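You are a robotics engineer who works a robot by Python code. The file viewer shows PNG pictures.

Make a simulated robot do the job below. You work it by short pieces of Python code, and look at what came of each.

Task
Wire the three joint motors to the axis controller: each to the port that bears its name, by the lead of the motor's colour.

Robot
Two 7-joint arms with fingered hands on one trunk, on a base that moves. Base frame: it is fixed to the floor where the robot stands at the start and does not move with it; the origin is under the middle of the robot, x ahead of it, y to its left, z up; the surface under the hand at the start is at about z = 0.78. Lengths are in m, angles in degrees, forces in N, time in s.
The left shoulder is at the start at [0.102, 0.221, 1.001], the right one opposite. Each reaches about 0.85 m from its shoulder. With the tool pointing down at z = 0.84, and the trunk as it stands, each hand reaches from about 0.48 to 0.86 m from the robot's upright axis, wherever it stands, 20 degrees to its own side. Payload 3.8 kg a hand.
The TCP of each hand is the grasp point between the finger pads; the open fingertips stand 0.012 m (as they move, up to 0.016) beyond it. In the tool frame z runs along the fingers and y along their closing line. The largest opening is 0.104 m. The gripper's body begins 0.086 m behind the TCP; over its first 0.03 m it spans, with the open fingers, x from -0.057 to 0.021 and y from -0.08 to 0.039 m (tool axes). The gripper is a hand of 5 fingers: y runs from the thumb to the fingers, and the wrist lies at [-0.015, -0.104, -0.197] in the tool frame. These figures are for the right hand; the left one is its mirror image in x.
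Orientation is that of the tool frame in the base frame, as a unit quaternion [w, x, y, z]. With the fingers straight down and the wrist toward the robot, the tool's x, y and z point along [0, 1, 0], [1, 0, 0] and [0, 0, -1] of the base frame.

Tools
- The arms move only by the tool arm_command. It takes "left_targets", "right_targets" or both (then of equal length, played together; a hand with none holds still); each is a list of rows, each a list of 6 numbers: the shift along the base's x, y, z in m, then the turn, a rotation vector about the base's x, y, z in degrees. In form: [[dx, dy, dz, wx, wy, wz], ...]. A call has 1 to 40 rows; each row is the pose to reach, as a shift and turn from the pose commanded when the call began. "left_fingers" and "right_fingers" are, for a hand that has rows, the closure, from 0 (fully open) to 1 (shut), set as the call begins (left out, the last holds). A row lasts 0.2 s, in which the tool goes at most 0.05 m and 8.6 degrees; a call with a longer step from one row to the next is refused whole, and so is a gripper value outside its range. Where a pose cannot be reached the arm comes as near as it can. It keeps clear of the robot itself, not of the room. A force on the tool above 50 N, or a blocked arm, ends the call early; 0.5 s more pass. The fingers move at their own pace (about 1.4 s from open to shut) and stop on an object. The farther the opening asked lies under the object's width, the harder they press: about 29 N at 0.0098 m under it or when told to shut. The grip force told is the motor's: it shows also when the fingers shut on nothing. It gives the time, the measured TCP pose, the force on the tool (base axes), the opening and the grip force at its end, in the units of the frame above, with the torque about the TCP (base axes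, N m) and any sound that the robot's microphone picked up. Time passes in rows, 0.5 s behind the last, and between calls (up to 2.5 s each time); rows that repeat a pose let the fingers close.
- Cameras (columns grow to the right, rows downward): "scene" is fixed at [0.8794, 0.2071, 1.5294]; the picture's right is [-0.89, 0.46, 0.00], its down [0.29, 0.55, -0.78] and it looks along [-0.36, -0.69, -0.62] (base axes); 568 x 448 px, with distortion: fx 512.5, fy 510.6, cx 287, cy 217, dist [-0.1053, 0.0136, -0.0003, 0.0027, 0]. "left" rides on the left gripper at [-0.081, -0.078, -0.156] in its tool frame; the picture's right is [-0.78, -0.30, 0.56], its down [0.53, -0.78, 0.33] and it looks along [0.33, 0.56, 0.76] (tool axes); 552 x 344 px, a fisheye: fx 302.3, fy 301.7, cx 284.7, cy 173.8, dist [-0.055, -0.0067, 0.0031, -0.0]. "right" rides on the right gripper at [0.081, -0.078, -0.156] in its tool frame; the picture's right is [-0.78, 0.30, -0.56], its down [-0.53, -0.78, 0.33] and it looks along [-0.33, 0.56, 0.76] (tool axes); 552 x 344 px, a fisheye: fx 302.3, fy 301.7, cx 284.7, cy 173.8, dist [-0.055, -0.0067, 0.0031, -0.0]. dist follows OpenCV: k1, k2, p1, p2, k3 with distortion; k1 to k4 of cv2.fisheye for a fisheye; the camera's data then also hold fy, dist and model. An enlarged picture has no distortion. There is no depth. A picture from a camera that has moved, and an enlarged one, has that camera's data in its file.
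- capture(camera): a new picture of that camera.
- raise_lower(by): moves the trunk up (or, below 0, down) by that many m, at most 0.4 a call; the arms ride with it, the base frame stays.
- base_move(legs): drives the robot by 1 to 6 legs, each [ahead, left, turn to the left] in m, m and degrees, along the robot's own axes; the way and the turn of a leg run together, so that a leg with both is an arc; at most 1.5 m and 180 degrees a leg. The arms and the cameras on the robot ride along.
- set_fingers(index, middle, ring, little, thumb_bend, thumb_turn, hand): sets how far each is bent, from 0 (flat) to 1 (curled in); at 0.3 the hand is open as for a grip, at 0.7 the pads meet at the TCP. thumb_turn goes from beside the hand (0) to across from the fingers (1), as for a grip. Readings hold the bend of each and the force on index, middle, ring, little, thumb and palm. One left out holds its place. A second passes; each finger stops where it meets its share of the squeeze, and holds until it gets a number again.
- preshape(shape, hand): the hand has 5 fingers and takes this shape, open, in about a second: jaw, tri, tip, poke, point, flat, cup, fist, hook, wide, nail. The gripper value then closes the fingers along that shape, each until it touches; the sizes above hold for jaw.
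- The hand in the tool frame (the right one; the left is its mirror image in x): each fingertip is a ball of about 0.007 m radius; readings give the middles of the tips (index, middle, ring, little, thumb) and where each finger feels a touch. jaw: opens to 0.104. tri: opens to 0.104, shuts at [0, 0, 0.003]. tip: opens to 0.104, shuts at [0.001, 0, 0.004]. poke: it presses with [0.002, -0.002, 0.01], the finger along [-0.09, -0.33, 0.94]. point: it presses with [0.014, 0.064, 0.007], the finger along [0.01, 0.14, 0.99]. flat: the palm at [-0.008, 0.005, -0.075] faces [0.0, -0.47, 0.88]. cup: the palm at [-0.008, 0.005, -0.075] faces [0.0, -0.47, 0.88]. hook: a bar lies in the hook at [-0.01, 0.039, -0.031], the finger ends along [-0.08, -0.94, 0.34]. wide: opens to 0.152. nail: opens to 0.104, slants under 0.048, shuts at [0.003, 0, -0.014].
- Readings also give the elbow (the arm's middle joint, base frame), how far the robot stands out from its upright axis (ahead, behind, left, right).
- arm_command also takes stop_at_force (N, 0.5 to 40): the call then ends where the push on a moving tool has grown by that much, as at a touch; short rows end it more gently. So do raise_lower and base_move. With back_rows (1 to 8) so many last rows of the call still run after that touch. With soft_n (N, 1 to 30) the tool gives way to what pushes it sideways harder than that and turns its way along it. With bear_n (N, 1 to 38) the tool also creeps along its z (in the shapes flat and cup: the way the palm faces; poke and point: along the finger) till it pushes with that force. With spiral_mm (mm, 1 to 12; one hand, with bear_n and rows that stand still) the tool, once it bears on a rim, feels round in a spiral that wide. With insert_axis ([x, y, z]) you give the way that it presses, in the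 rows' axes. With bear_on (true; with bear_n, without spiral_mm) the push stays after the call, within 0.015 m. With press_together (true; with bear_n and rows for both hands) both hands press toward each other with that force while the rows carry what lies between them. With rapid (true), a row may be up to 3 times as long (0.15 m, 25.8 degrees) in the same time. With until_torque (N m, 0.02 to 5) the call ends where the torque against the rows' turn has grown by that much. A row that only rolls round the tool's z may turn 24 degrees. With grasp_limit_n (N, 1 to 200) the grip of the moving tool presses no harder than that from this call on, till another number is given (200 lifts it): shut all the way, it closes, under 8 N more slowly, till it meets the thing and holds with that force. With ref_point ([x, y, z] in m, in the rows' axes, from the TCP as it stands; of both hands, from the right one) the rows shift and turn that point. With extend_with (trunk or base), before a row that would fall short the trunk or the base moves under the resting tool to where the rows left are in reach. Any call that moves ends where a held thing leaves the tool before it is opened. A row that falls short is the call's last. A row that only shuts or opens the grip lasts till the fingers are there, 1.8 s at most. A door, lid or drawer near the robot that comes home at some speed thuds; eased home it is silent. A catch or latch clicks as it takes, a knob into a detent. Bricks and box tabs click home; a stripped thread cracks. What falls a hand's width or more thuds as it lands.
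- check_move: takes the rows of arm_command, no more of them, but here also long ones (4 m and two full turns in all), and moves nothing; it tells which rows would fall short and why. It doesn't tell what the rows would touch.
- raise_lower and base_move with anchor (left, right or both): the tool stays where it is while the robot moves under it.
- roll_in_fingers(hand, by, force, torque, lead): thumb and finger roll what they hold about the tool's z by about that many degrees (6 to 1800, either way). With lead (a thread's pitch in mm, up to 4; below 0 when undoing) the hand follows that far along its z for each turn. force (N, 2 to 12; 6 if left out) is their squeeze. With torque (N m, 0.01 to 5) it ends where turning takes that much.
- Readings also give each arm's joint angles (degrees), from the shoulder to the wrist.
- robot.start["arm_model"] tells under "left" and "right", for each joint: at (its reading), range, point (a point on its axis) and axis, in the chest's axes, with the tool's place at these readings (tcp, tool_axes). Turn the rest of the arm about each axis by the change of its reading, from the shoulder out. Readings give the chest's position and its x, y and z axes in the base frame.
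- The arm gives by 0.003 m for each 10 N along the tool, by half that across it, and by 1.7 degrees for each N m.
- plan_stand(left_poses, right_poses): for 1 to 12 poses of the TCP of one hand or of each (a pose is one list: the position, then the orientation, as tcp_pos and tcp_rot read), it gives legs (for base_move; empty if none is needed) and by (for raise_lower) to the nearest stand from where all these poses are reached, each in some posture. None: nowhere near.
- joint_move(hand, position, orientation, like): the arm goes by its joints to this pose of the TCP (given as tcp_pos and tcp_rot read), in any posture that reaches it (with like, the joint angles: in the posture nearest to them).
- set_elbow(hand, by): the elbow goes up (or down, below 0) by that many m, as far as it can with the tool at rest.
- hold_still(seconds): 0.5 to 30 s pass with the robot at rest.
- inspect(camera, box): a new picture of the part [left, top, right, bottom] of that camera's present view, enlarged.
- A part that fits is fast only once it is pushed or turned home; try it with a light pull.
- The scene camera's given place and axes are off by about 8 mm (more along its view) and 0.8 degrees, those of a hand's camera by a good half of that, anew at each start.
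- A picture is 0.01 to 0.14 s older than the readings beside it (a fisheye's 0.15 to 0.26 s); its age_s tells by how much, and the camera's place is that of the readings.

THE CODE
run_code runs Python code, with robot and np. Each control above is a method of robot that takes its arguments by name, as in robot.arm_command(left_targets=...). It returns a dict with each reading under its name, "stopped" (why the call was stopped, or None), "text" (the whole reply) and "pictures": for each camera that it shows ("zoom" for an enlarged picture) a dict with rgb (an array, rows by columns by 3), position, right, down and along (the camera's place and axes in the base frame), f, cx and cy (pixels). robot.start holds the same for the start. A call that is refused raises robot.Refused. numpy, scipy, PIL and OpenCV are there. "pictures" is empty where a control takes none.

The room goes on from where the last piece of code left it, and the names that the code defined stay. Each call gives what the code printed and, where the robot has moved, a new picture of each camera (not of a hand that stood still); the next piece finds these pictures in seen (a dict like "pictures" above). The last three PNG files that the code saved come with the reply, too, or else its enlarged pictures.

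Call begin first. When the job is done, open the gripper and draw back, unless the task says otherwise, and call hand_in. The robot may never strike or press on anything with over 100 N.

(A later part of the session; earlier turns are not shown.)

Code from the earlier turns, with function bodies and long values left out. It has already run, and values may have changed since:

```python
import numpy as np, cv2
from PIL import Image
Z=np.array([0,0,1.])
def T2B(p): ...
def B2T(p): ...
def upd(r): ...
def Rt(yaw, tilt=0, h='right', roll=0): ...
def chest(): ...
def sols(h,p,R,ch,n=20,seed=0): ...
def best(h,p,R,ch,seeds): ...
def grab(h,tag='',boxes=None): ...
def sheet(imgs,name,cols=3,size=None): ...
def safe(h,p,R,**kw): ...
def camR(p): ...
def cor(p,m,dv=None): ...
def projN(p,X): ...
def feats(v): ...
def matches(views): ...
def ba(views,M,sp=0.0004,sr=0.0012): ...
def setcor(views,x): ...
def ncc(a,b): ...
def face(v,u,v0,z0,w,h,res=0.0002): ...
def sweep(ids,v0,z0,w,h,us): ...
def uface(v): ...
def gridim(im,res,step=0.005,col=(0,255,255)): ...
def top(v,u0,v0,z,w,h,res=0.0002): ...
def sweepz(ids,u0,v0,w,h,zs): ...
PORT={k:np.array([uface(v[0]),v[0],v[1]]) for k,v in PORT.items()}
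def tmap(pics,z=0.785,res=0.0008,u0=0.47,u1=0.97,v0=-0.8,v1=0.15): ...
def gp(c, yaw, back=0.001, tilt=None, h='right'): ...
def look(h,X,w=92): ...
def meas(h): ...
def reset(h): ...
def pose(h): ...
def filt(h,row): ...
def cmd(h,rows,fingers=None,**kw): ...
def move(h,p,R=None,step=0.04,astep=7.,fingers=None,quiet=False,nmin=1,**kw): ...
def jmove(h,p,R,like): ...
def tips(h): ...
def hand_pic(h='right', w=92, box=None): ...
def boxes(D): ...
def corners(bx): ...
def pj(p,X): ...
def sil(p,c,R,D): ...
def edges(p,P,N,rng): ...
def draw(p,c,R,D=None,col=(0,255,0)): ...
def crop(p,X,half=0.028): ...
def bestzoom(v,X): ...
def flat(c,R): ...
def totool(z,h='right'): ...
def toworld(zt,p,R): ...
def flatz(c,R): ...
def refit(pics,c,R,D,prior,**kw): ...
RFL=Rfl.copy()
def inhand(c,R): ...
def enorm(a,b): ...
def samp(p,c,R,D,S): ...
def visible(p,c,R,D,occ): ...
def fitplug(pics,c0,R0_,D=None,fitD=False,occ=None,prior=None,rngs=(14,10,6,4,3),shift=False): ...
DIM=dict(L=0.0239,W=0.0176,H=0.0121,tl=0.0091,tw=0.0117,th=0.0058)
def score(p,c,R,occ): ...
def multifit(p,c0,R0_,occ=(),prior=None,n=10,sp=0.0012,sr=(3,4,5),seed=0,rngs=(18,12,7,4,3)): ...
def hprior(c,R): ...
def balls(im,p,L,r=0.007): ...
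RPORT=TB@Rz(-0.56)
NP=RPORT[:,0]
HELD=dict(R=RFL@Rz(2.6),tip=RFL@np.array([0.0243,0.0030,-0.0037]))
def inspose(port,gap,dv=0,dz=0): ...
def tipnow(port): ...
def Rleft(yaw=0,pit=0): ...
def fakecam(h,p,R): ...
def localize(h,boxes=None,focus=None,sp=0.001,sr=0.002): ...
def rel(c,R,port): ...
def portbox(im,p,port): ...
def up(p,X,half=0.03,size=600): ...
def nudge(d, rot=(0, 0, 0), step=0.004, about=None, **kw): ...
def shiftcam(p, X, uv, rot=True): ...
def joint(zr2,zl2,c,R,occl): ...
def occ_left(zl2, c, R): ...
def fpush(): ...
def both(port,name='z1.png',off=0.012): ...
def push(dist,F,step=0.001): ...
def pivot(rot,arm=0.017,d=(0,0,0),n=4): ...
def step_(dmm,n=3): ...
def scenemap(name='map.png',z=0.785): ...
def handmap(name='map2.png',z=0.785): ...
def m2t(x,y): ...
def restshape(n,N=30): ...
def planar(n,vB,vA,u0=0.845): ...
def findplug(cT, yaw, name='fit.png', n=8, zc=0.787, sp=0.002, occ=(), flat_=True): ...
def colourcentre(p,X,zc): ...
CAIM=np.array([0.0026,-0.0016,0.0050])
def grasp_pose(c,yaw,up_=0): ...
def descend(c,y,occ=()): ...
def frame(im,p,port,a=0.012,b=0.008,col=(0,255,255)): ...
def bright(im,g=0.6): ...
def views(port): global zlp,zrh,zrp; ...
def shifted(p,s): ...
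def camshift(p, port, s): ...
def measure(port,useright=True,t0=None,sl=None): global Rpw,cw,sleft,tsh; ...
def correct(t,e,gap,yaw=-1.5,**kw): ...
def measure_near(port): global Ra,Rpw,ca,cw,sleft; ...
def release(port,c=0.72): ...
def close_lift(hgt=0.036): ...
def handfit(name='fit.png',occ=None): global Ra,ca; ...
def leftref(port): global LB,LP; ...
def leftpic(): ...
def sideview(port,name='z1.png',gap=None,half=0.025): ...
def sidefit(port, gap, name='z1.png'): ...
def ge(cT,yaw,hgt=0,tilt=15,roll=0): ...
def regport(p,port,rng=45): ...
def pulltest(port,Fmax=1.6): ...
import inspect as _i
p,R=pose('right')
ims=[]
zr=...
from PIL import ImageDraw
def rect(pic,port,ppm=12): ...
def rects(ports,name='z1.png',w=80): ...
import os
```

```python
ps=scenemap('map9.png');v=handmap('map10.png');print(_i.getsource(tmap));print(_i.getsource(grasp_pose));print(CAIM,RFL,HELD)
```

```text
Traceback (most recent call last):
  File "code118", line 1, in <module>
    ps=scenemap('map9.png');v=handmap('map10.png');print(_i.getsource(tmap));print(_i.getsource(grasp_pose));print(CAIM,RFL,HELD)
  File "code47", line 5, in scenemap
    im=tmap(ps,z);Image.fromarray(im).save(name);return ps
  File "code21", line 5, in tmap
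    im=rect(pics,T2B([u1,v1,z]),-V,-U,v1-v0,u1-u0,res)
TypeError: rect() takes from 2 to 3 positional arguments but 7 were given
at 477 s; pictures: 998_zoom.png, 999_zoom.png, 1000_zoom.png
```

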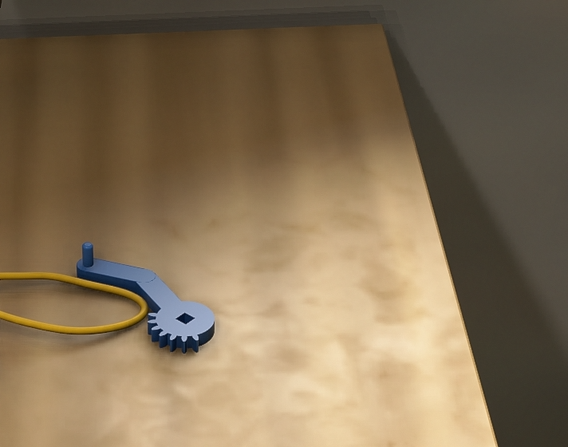

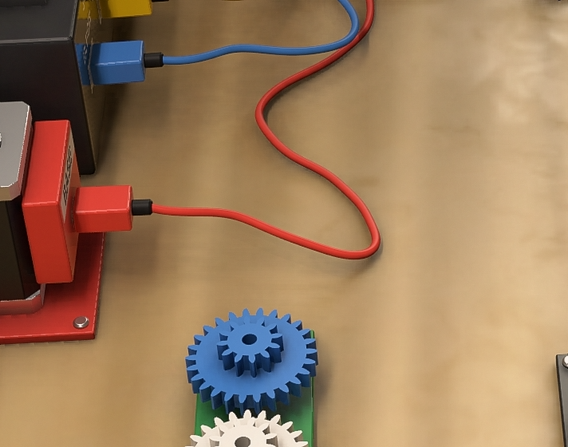

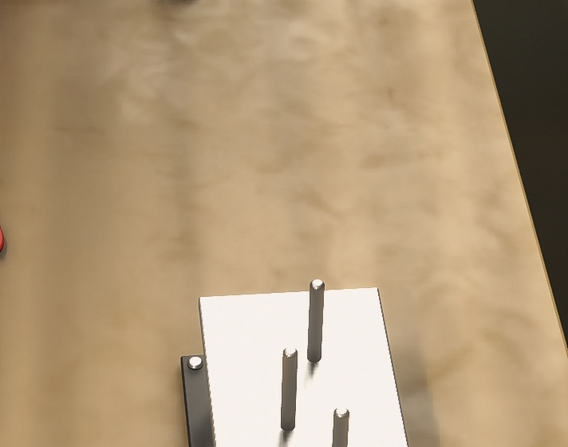

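View /workdir/runs/start0/map9.png

```text
The path /workdir/runs/start0/map9.png does not exist. Please provide a valid path.
```

View /workdir/runs/start0/map10.png

```text
The path /workdir/runs/start0/map10.png does not exist. Please provide a valid path.
```

```python
rectp=rect
def rects(ports,name='z1.png',w=80):
    ims=[]
    for k in ports:
        X=T2B(PORT[k]);_,zr=look('right',X-NP*0.012,w);ims.append(rectp(zr,k))
    Image.fromarray(np.hstack(ims)).save(name)
def projN(p,P):
    X=P.reshape(-1,3)-p['position'];c=np.c_[X@p['right'],X@p['down'],X@p['along']]
    f=p['f'];fy=p.get('fy',f);K=np.array([[f,0,p['cx']],[0,fy,p['cy']],[0,0,1.]]);m=p.get('model')
    if m=='fisheye': o=cv2.fisheye.projectPoints(c.reshape(-1,1,3),np.zeros(3),np.zeros(3),K,np.array(p['dist'],float))[0].reshape(-1,2)
    elif m=='radial':
        k1,k2,p1,p2,k3=p['dist'];x=c[:,0]/c[:,2];y=c[:,1]/c[:,2];r2=x*x+y*y;s=1+k1*r2+k2*r2**2+k3*r2**3
        o=np.c_[f*(x*s+2*p1*x*y+p2*(r2+2*x*x))+p['cx'],fy*(y*s+p1*(r2+2*y*y)+2*p2*x*y)+p['cy']]
    else: o=np.c_[f*c[:,0]/c[:,2]+p['cx'],fy*c[:,1]/c[:,2]+p['cy']]
    o[c[:,2]<=0.01]=-1e4
    return o.reshape(P.shape[:-1]+(2,)).astype('f4')
def rect(pics,O,ex,ey,w,h,res):
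    a=np.arange(int(w/res))*res;b=np.arange(int(h/res))*res
    P=O+a[None,:,None]*ex+b[:,None,None]*ey;out=np.zeros(P.shape,np.uint8)
    for p in pics:
        o=projN(p,P);H,W=p['rgb'].shape[:2];ok=(o[...,0]>=0)&(o[...,0]<W-1)&(o[...,1]>=0)&(o[...,1]<H-1)
        im=cv2.remap(np.ascontiguousarray(p['rgb']),o[...,0].copy(),o[...,1].copy(),cv2.INTER_LINEAR);out[ok]=im[ok]
    return out
print(CAIM,RFL,HELD)
ps=scenemap('map9.png');v=handmap('map10.png')
```

```text
[ 0.0026 -0.0016  0.005 ] [[ 0.9664 -0.0021  0.2569]
 [-0.0017 -1.     -0.0019]
 [ 0.2569  0.0015 -0.9664]] {'R': array([[ 0.986 , -0.001 ,  0.1666],
       [ 0.0042, -0.9995, -0.0312],
       [ 0.1666,  0.0315, -0.9855]]), 'tip': array([ 0.0248, -0.0045,  0.0081])}
at 477 s; pictures: map9.png, map10.png
```

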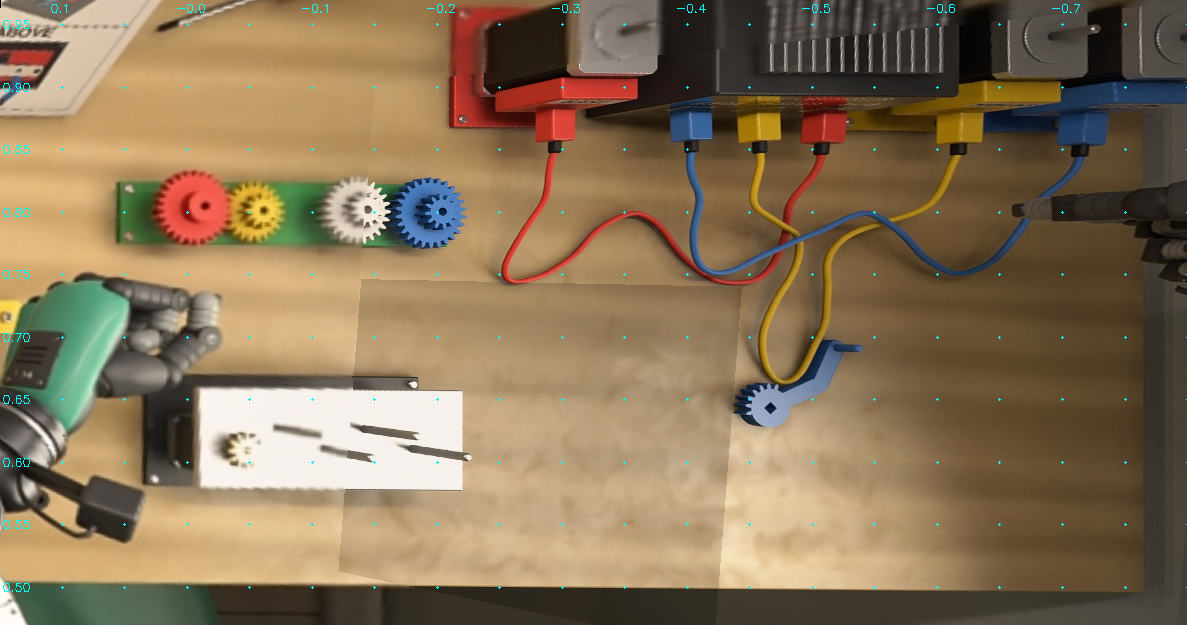

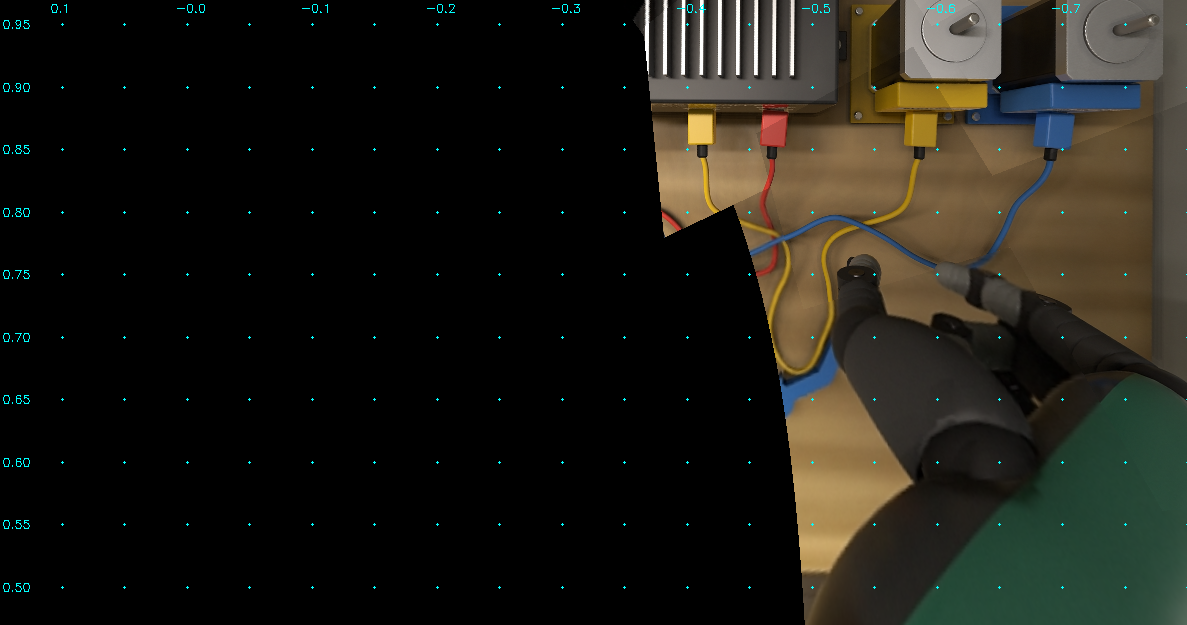

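```python
HELD['R']=RFL.copy();HELD['tip']=CAIM+RFL[:,0]*(DIM['L']/2+DIM['tl'])
p,R=inspose('BASE',-0.009+0.003,dv=-0.0003,dz=0.0005)
print(B2T(p))
ok=safe('right',p+[0,0,0.045]-NP*0.01,R,step=0.02)
if ok:
    ok=safe('right',p+[0,0,0.02],R,step=0.01)
    r=move('right',p,R,step=0.004,stop_at_force=3);tips('right')
    upd(robot.hold_still(seconds=0.5));p_s=meas('right')[0].copy()
    X=T2B(PORT['BASE']);_,zr=look('right',X-NP*0.012,92);_,zl=look('left',X-NP*0.02,92);b=up(zl,X-NP*0.012,0.035)
    sheet([bright(zr['rgb']),bright(b['rgb'])],'rs1.png',cols=2)
```

```text
[ 0.86   -0.4692  0.8259]
right T [ 0.8502 -0.4689  0.8714] x [ 0.9669 -0.0113  0.255 ] z [ 0.255  -0.0029 -0.9669] F [-0.6  0.4  0.2] w 0.0279 g 0.0 elb [ 0.5269 -0.5444  1.1458] J [65.4, 59.6, -76.6, 77.1, -137.5, 92.4, -40.1]
right T [ 0.8599 -0.4697  0.8458] x [ 0.9665 -0.0113  0.2565] z [ 0.2565 -0.003  -0.9665] F [-0.5  0.2 -0.2] w 0.0279 g 0.1 elb [ 0.5321 -0.5328  1.1352] J [64.1, 56.2, -77.3, 71.0, -138.3, 88.8, -40.5]
right T [ 0.8603 -0.4694  0.8259] x [ 0.9667 -0.0119  0.2558] z [ 0.2558  0.0013 -0.9667] F [-0.6 -0.4 -0.1] w 0.0279 g 0.1 elb [ 0.5288 -0.5272  1.128 ] J [62.7, 54.5, -77.7, 68.0, -138.5, 86.2, -39.9]
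  w 0.0279 g 0.1 ff [0.0, 0.0, 0.1, 0.0, 0.0, 0.1] idx [0.0001, 0.0212, 0.0037] th [-0.0003, -0.0221, 0.0036] touch [[-0.0003, 0.0065, 0.0048], None, None, None, [0.0012, -0.011, 0.0039]]
at 481 s; pictures: scene, right, rs1.png
```

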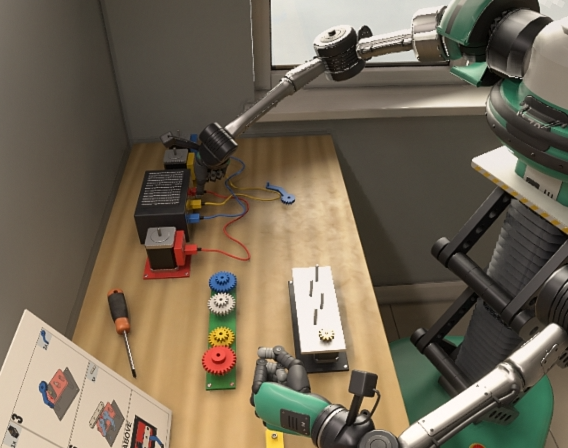

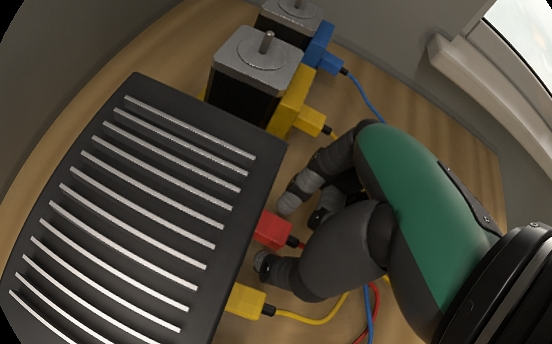

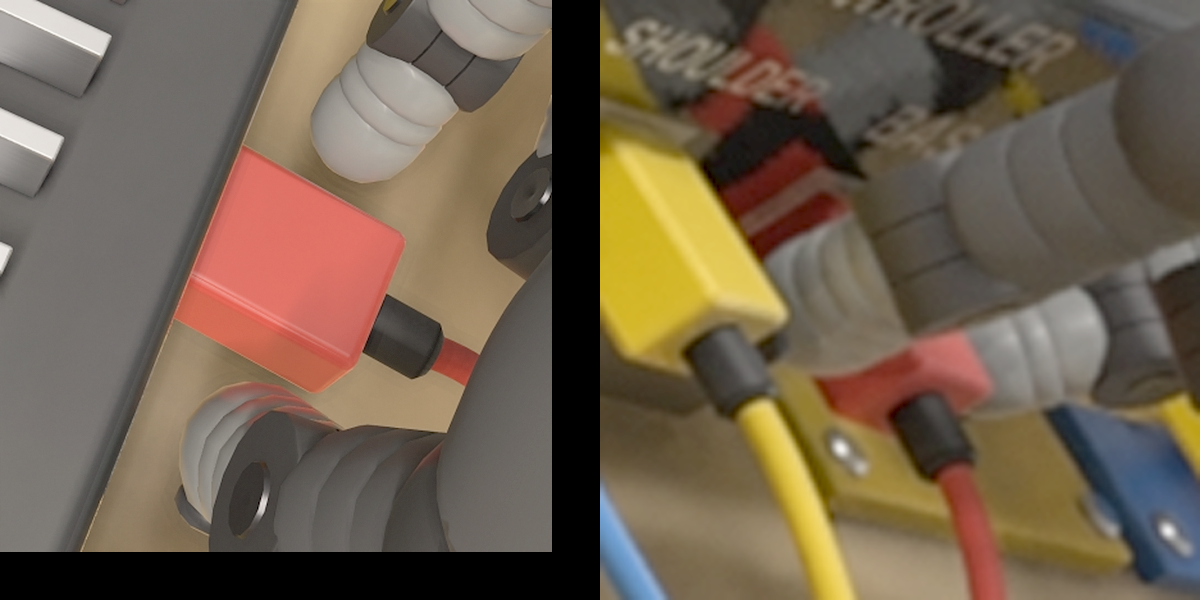

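```python
def views(port,name):
    X=T2B(PORT[port]);_,zr=look('right',X-NP*0.012,92);_,zl=look('left',X-NP*0.02,92);b=up(zl,X-NP*0.012,0.035)
    sheet([bright(zr['rgb']),bright(b['rgb']),rectp(zr,port)],name,cols=3)
views('BASE','rs0.png')
cmd('right',[[0]*6]*4,fingers=1.0,grasp_limit_n=6);tips('right');print(fpush())
cmd('right',[[0]*6]*3,fingers=1.0,grasp_limit_n=12);tips('right');print(fpush())
r=push(0.008,7,step=0.0006)
views('BASE','rs1.png')
```

```text
w 0.0162 g 6.3 ff [5.4, 0.0, 0.0, 0.0, 5.4, 0.0] idx [0.0001, 0.0135, 0.004] th [0.0002, -0.0137, 0.0022] touch [[0.0008, 0.0089, 0.0041], None, None, None, [-0.0007, -0.0084, 0.0017]]
[-0.5 -0.4  0. ]
  w 0.0144 g 12.1 ff [11.0, 0.0, 0.1, 0.0, 10.7, 0.1] idx [0.0011, 0.0139, 0.0039] th [0.0001, -0.0149, 0.0031] touch [[0.0016, 0.0104, 0.0046], None, None, None, [0.0, -0.0079, 0.0029]]
[-1.2  0.5 -0.5]
STOPPED stopped in row 9 (right hand): the force on the tool changed by as much as was asked; the commanded pose now lies on the row's line, as far along as the tool got
went [ 1.5  0.2 -1.5] F [-5.3 -0.3 -0.7] T [-0.02  0.01 -0.05] []
  w 0.0156 g 11.3 ff [11.6, 0.0, 0.0, 0.0, 11.0, 0.1] idx [0.0011, 0.0139, 0.0039] th [-0.0016, -0.0133, 0.0024] touch [[0.0012, 0.0104, 0.0039], None, None, None, [0.0, -0.0075, 0.0016]]
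at 487 s; pictures: scene, right, rs0.png, rs1.png
```

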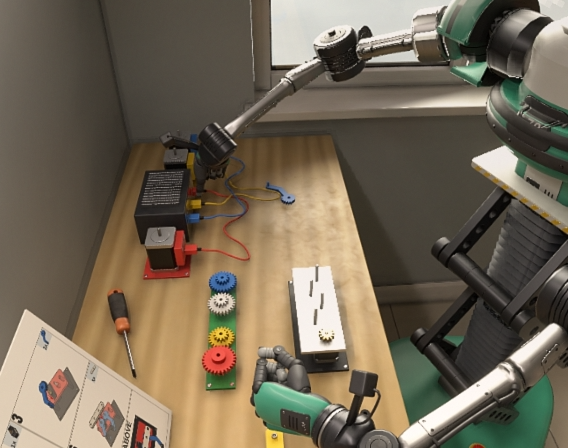

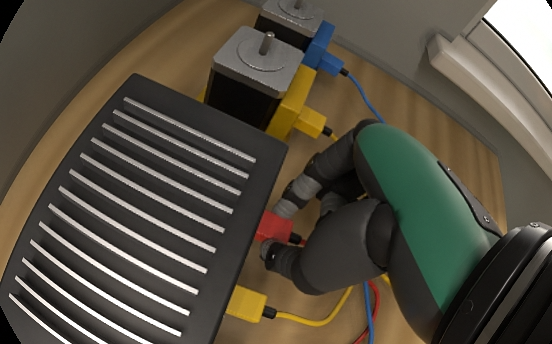

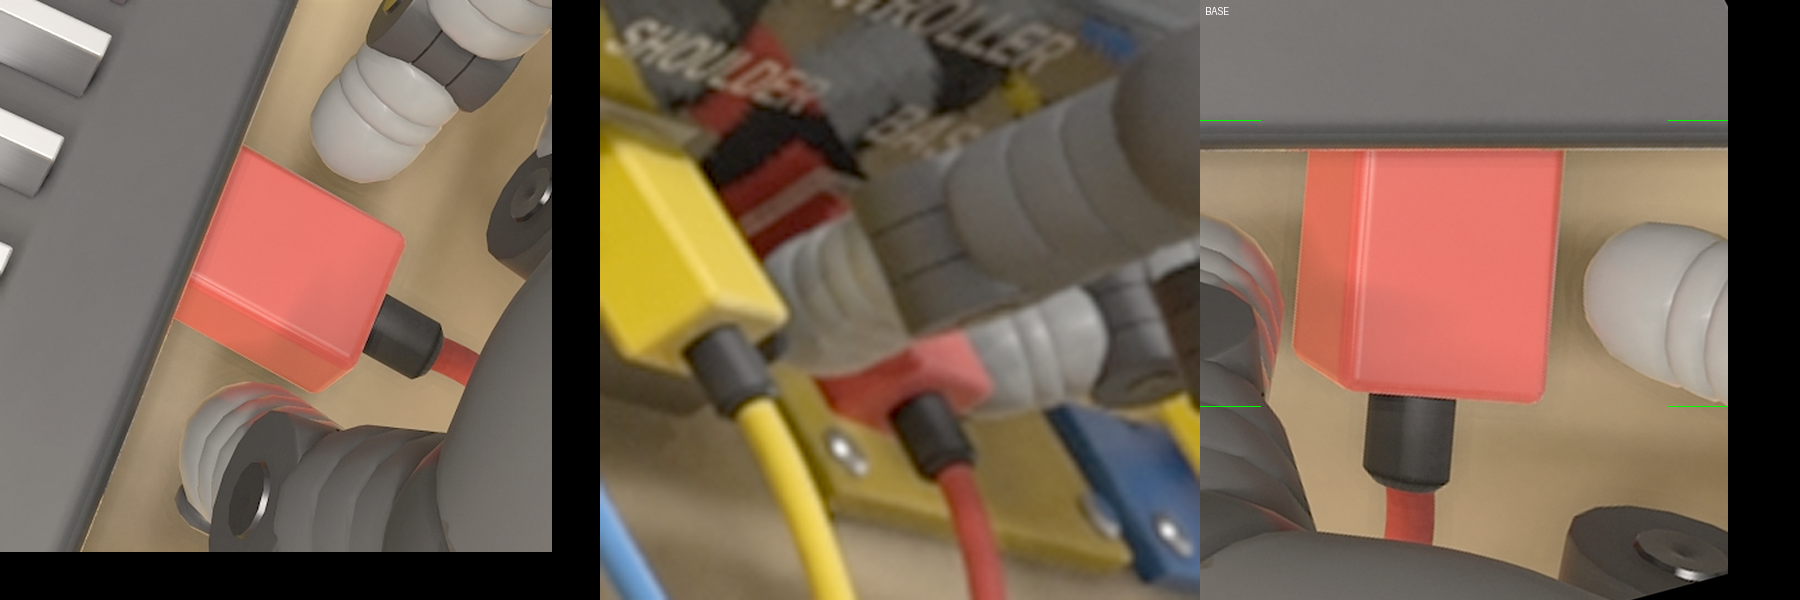

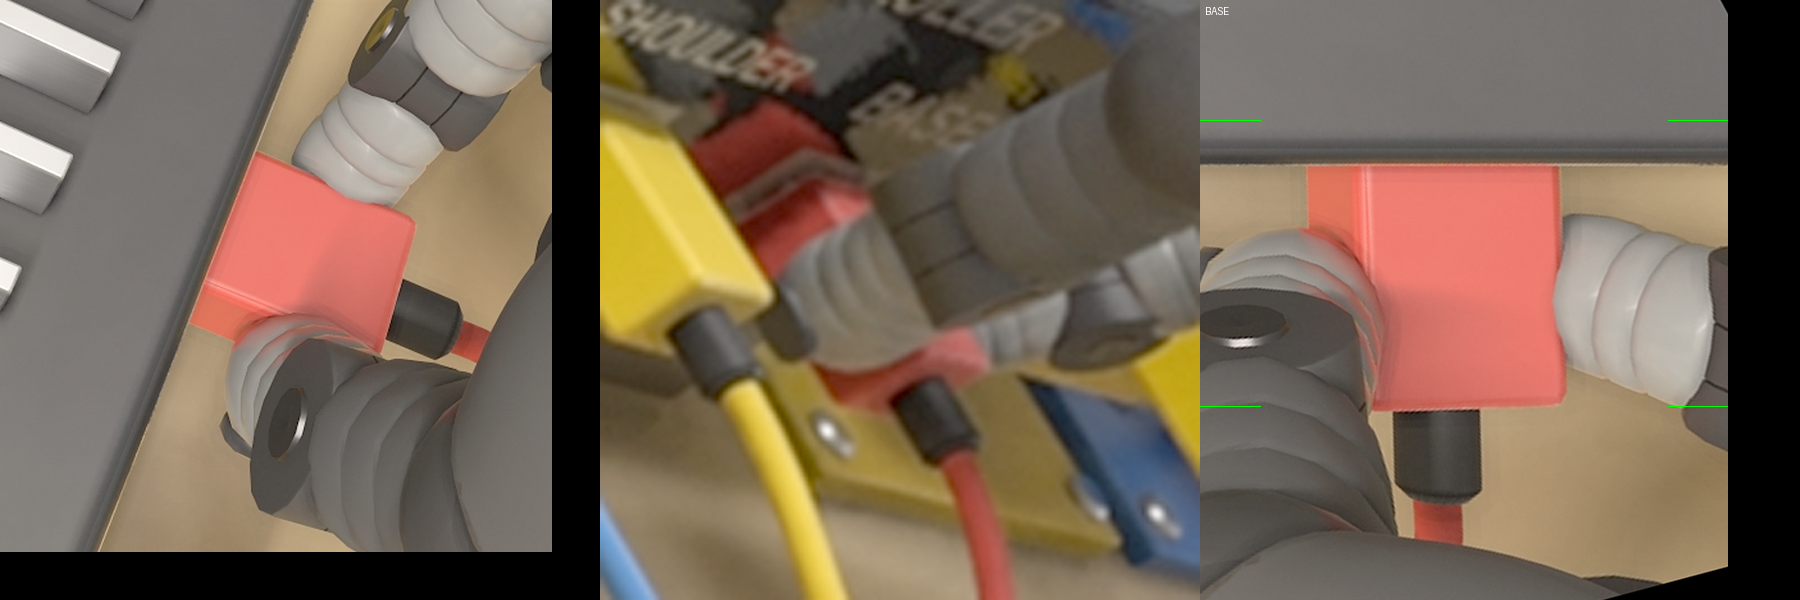

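```python
cmd('right',[[0]*6]*5,fingers=0.74);tips('right');print(fpush())
views('BASE','rs0.png')
p,R=pose('right');move('right',p-NP*0.004+[0,0,0.022],R,step=0.005,stop_at_force=5)
RV=Rt(-90,5)
safe('right',T2B(np.array([0.795,-0.535,0.895])),RV,step=0.02)
upd(robot.hold_still(seconds=1.5))
rects(['SHOULDER','BASE','yellow','blue'],'rect2.png')
```

```text
w 0.0279 g 0.0 ff [0.0, 0.1, 0.0, 0.0, 0.0, 0.1] idx [-0.0001, 0.0213, 0.0046] th [0.0002, -0.0214, 0.0032] touch [[0.0012, 0.0104, 0.0039], None, None, None, [0.0, -0.0075, 0.0016]]
[ 0.5  0.4 -0.5]
right T [ 0.8583 -0.4686  0.8464] x [ 0.967  -0.0116  0.2545] z [ 0.2546  0.0057 -0.967 ] F [ 0.1 -0.2  0. ] w 0.0279 g 0.1 elb [ 0.5298 -0.5344  1.1356] J [64.0, 56.6, -77.1, 71.6, -138.0, 88.8, -40.3]
right T [ 0.7947 -0.5349  0.8959] x [0.996  0.     0.0889] z [ 0.0889 -0.0011 -0.996 ] F [-0.3  0.6  0.5] w 0.028 g 0.1 elb [ 0.4929 -0.597   1.1738] J [64.4, 73.1, -75.0, 87.1, -129.7, 96.2, -49.0]
at 494 s; pictures: scene, right, rs0.png
```

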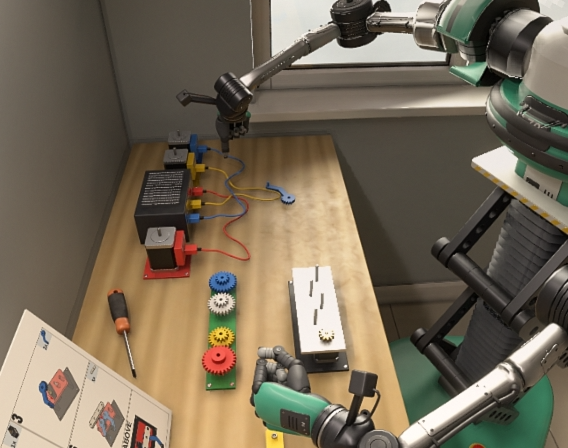

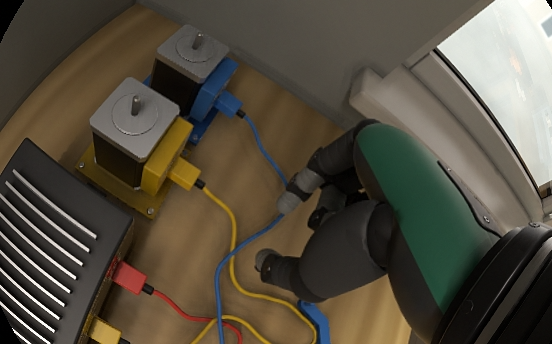

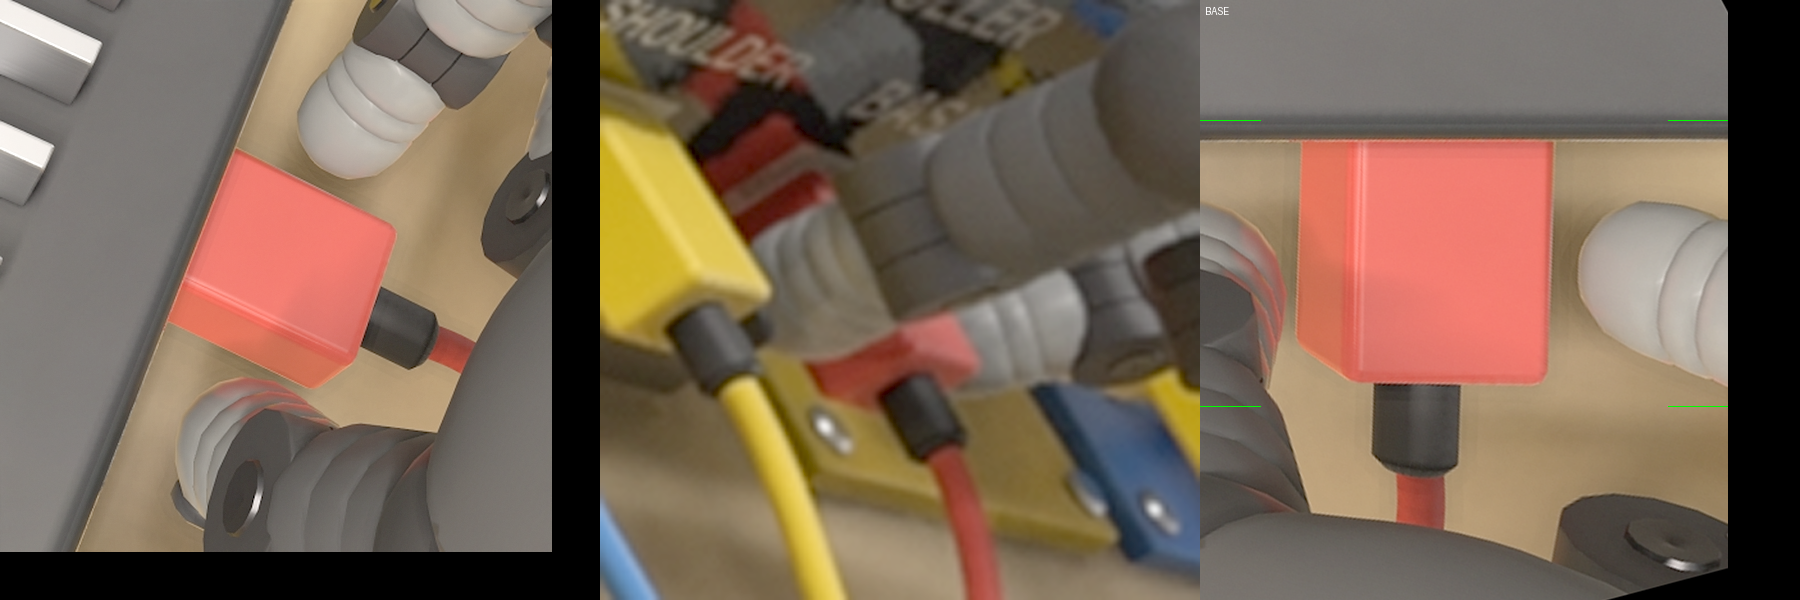

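View /workdir/runs/start0/rect2.png

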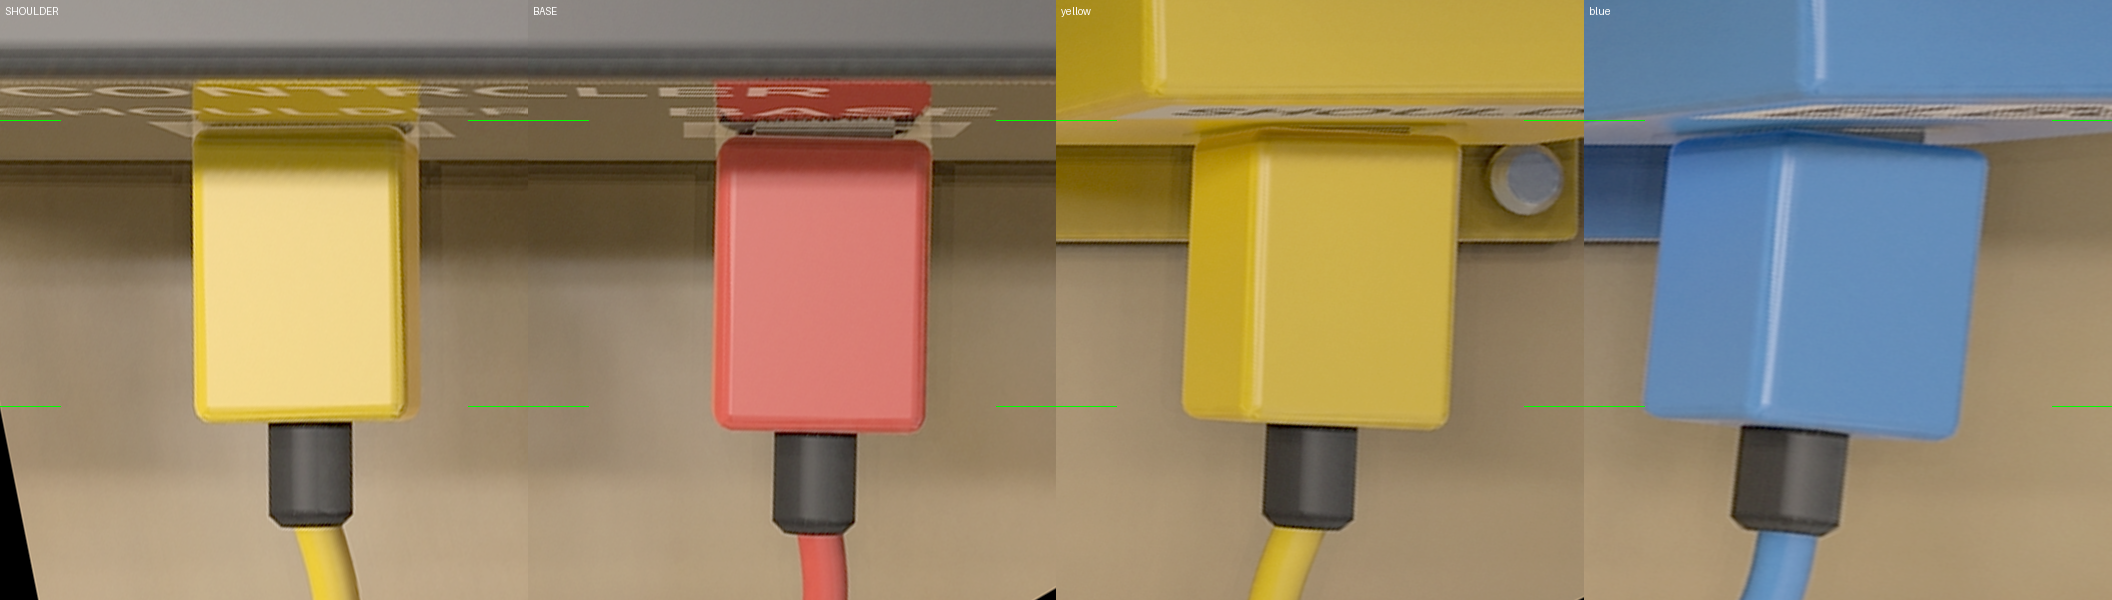

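```python
def rects_side(pic,port,side=1,ppm=12):
    X0=T2B(PORT[port])+RPORT[:,1]*side*DIM['W']/2
    return rect([dict(pic,rgb=bright(pic['rgb']))],X0+NP*0.008+Z*0.025,-NP,-Z,0.046,0.05,1e-3/ppm)
safe('right',T2B(np.array([0.795,-0.33,0.885])),RV,step=0.03)
upd(robot.hold_still(seconds=0.5))
a=[];b=[]
for k in ('ELBOW','SHOULDER','BASE'):
    X=T2B(PORT[k]);_,zr=look('right',X-NP*0.012,70);a.append(rects_side(zr,k))
    _,zl=look('left',X-NP*0.012,92);b.append(rects_side(zl,k))
print(B2T(zr['position']),B2T(zl['position']))
Image.fromarray(np.vstack([np.hstack(a),np.hstack(b)])).save('side1.png')
```

```text
right T [ 0.7967 -0.3308  0.8851] x [ 0.996  -0.0029  0.0895] z [ 0.0894 -0.0027 -0.996 ] F [-0.  -0.4  0.3] w 0.028 g 0.0 elb [ 0.5538 -0.4752  1.1355] J [70.2, 44.6, -77.9, 77.7, -130.5, 109.8, -35.1]
[ 0.8615 -0.253   1.0452] [0.6286 0.2103 1.0379]
at 497 s; pictures: scene, right, side1.png
```

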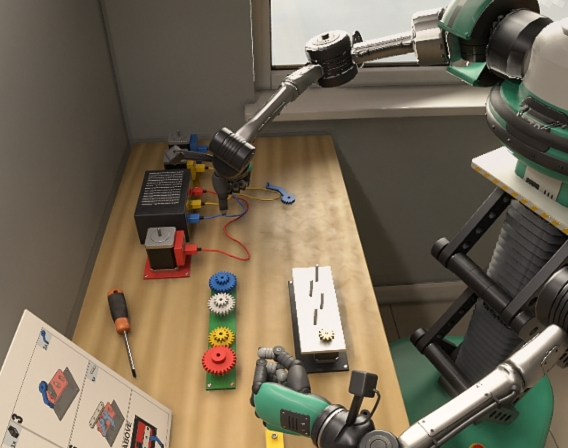

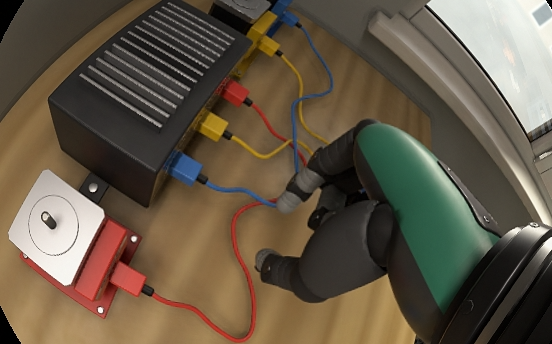

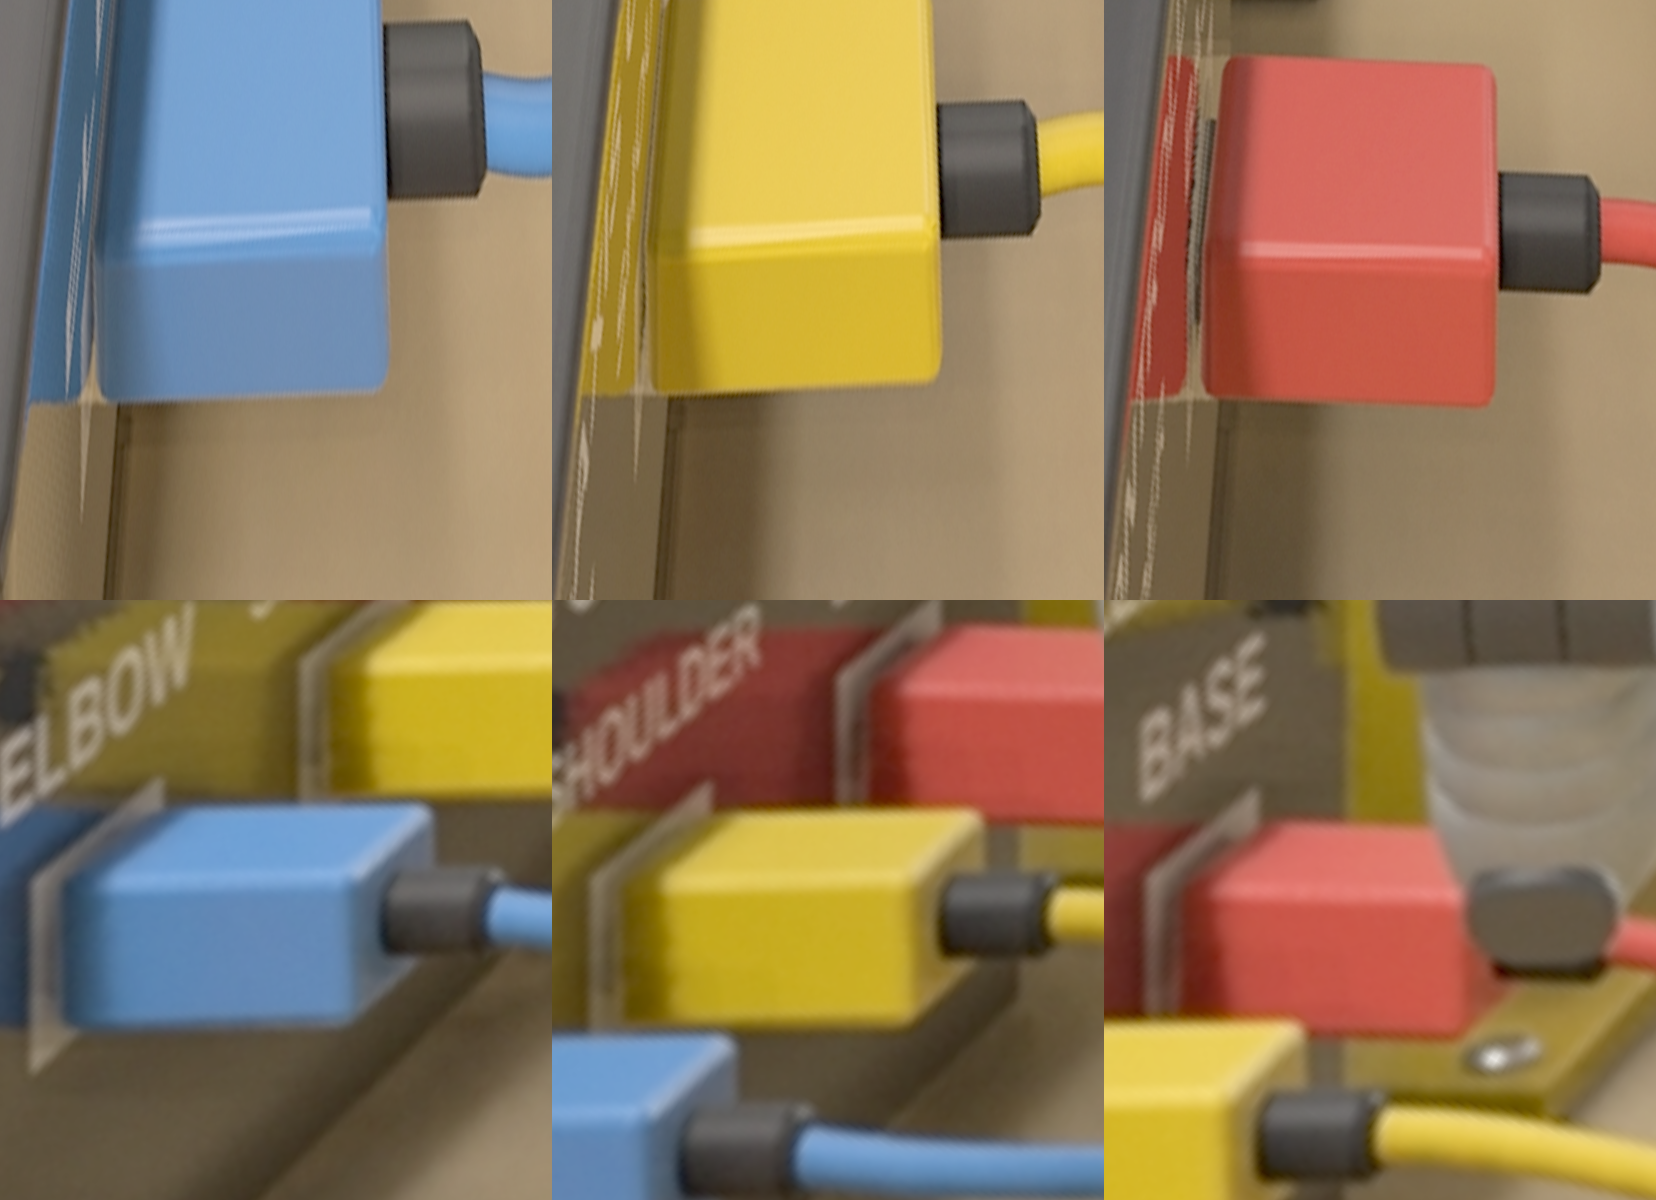

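View /workdir/runs/start0/side1.png

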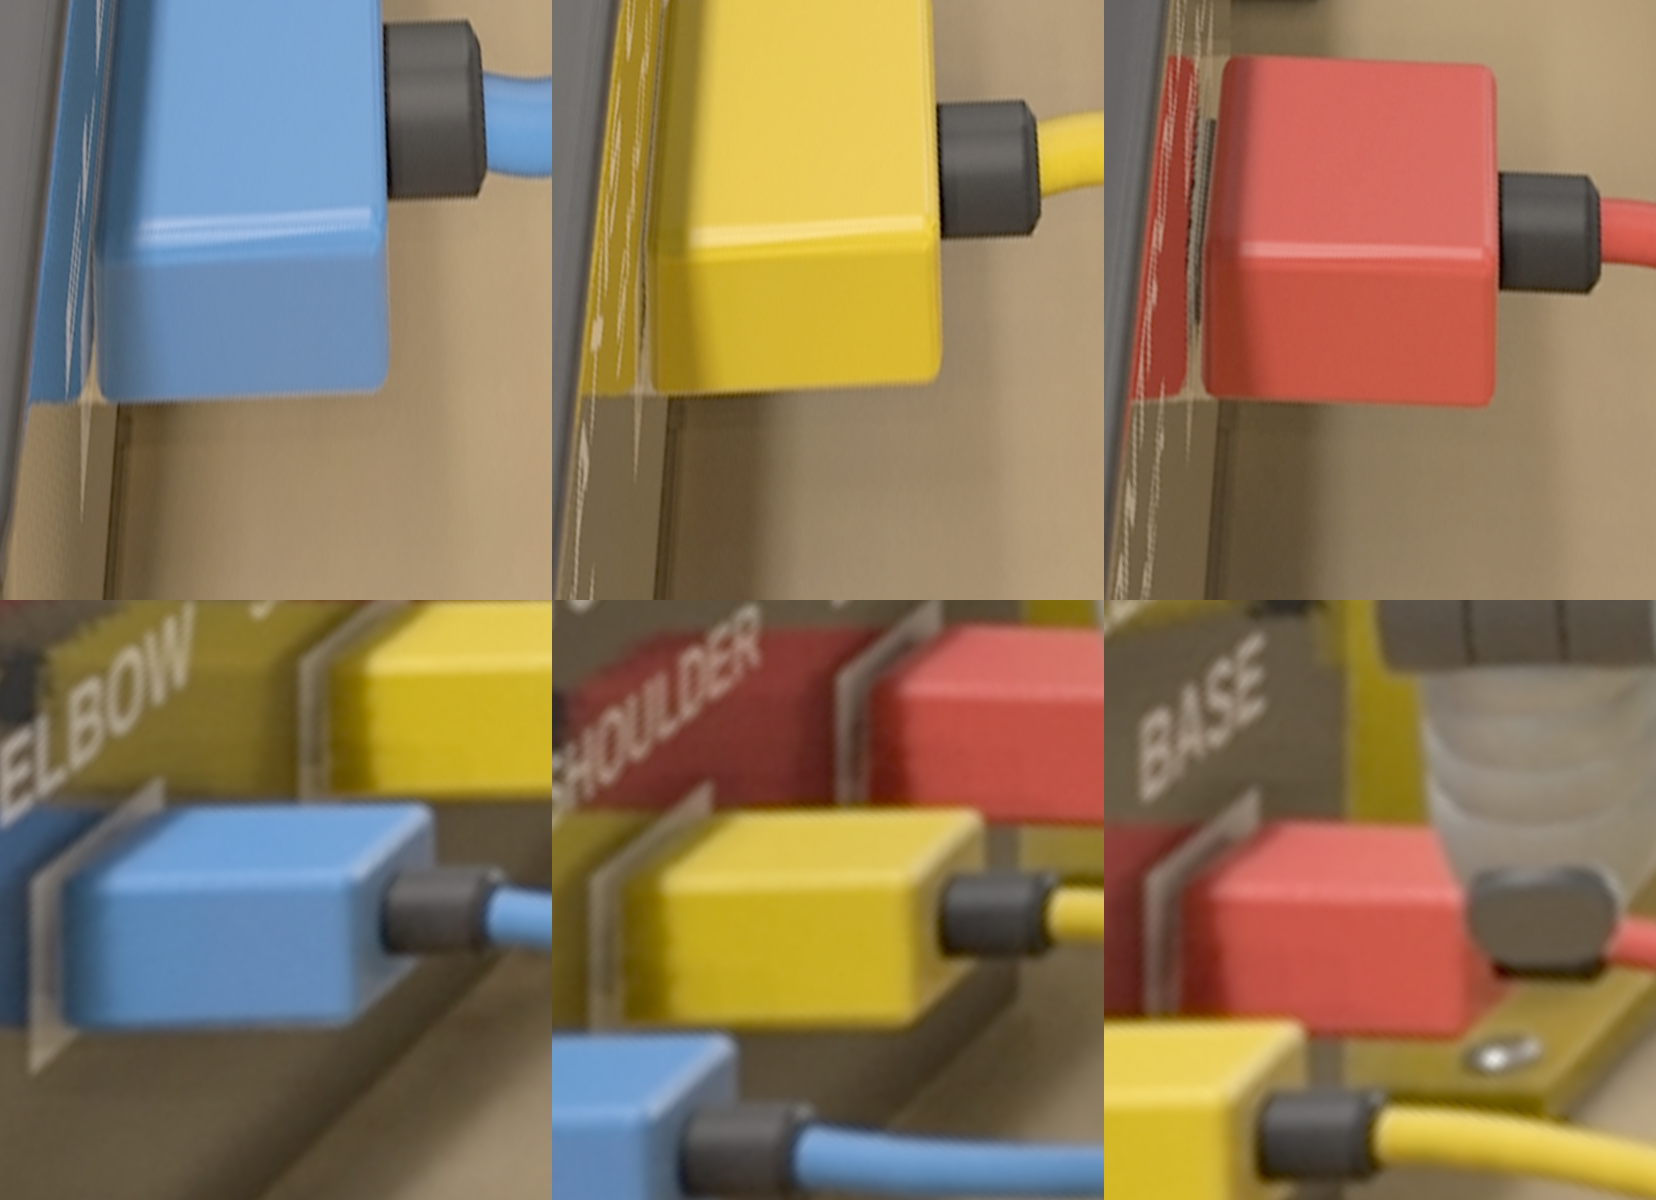

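```python
p,R=inspose('BASE',-0.009+0.003,dv=-0.0003,dz=0.0008)
ok=safe('right',p+[0,0,0.05]-NP*0.01,R,step=0.03)
if ok:
    ok=safe('right',p+[0,0,0.02],R,step=0.01)
    r=move('right',p,R,step=0.004,stop_at_force=3)
    upd(robot.hold_still(seconds=0.5));p_s=meas('right')[0].copy()
    cmd('right',[[0]*6]*4,fingers=1.0,grasp_limit_n=6)
    cmd('right',[[0]*6]*3,fingers=1.0,grasp_limit_n=12)
    cmd('right',[[0]*6]*3,fingers=1.0,grasp_limit_n=17);tips('right');print(fpush())
    step_([0,0,1.2],4)
    r=push(0.010,10,step=0.0006)
    views('BASE','rs1.png')
    _,zl=look('left',T2B(PORT['BASE'])-NP*0.012,92);Image.fromarray(rects_side(zl,'BASE')).save('side2.png')
```

```text
right T [ 0.8491 -0.4699  0.876 ] x [ 0.9667 -0.013   0.2554] z [ 0.2555 -0.0004 -0.9668] F [-0.1  0.2  0.4] w 0.028 g 0.0 elb [ 0.5271 -0.5508  1.1505] J [67.2, 60.5, -78.4, 78.2, -136.1, 92.7, -39.8]
right T [ 0.8599 -0.4679  0.8458] x [ 0.9666 -0.0125  0.256 ] z [ 0.256  -0.0006 -0.9667] F [0.2 0.4 0.5] w 0.028 g 0.0 elb [ 0.5326 -0.5279  1.1377] J [65.6, 56.3, -79.3, 71.0, -137.2, 88.6, -40.0]
right T [ 0.8604 -0.4695  0.8263] x [ 0.9664 -0.0123  0.2568] z [ 0.2568 -0.0006 -0.9665] F [-0.7  0.1  0.5] w 0.028 g 0.0 elb [ 0.5346 -0.5268  1.1304] J [64.1, 54.8, -79.8, 68.4, -137.6, 86.3, -39.4]
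  w 0.0126 g 16.7 ff [15.7, 0.1, 0.0, 0.0, 16.7, 0.1] idx [0.0003, 0.0134, 0.0043] th [0.0004, -0.0139, 0.0029] touch [[0.0006, 0.0089, 0.0037], None, None, None, [0.0, -0.0087, 0.0032]]
[1.4 0.3 0.9]
went [-0.9  1.9  0.5] F [ 2.4  1.3 -0.7]
STOPPED stopped in row 10 (right hand): the force on the tool changed by as much as was asked; the commanded pose now lies on the row's line, as far along as the tool got
went [2.  0.9 0.9] F [-2.5 -0.7 -0.9] T [-0.02  0.    0.01] []
  w 0.0107 g 17.1 ff [16.2, 0.0, 0.0, 0.0, 16.3, 0.0] idx [0.0024, 0.0129, 0.0045] th [-0.001, -0.0135, 0.0033] touch [[0.0029, 0.0086, 0.0041], None, None, None, [-0.0009, -0.0084, 0.0023]]
at 508 s; pictures: scene, right, rs1.png, side2.png
```

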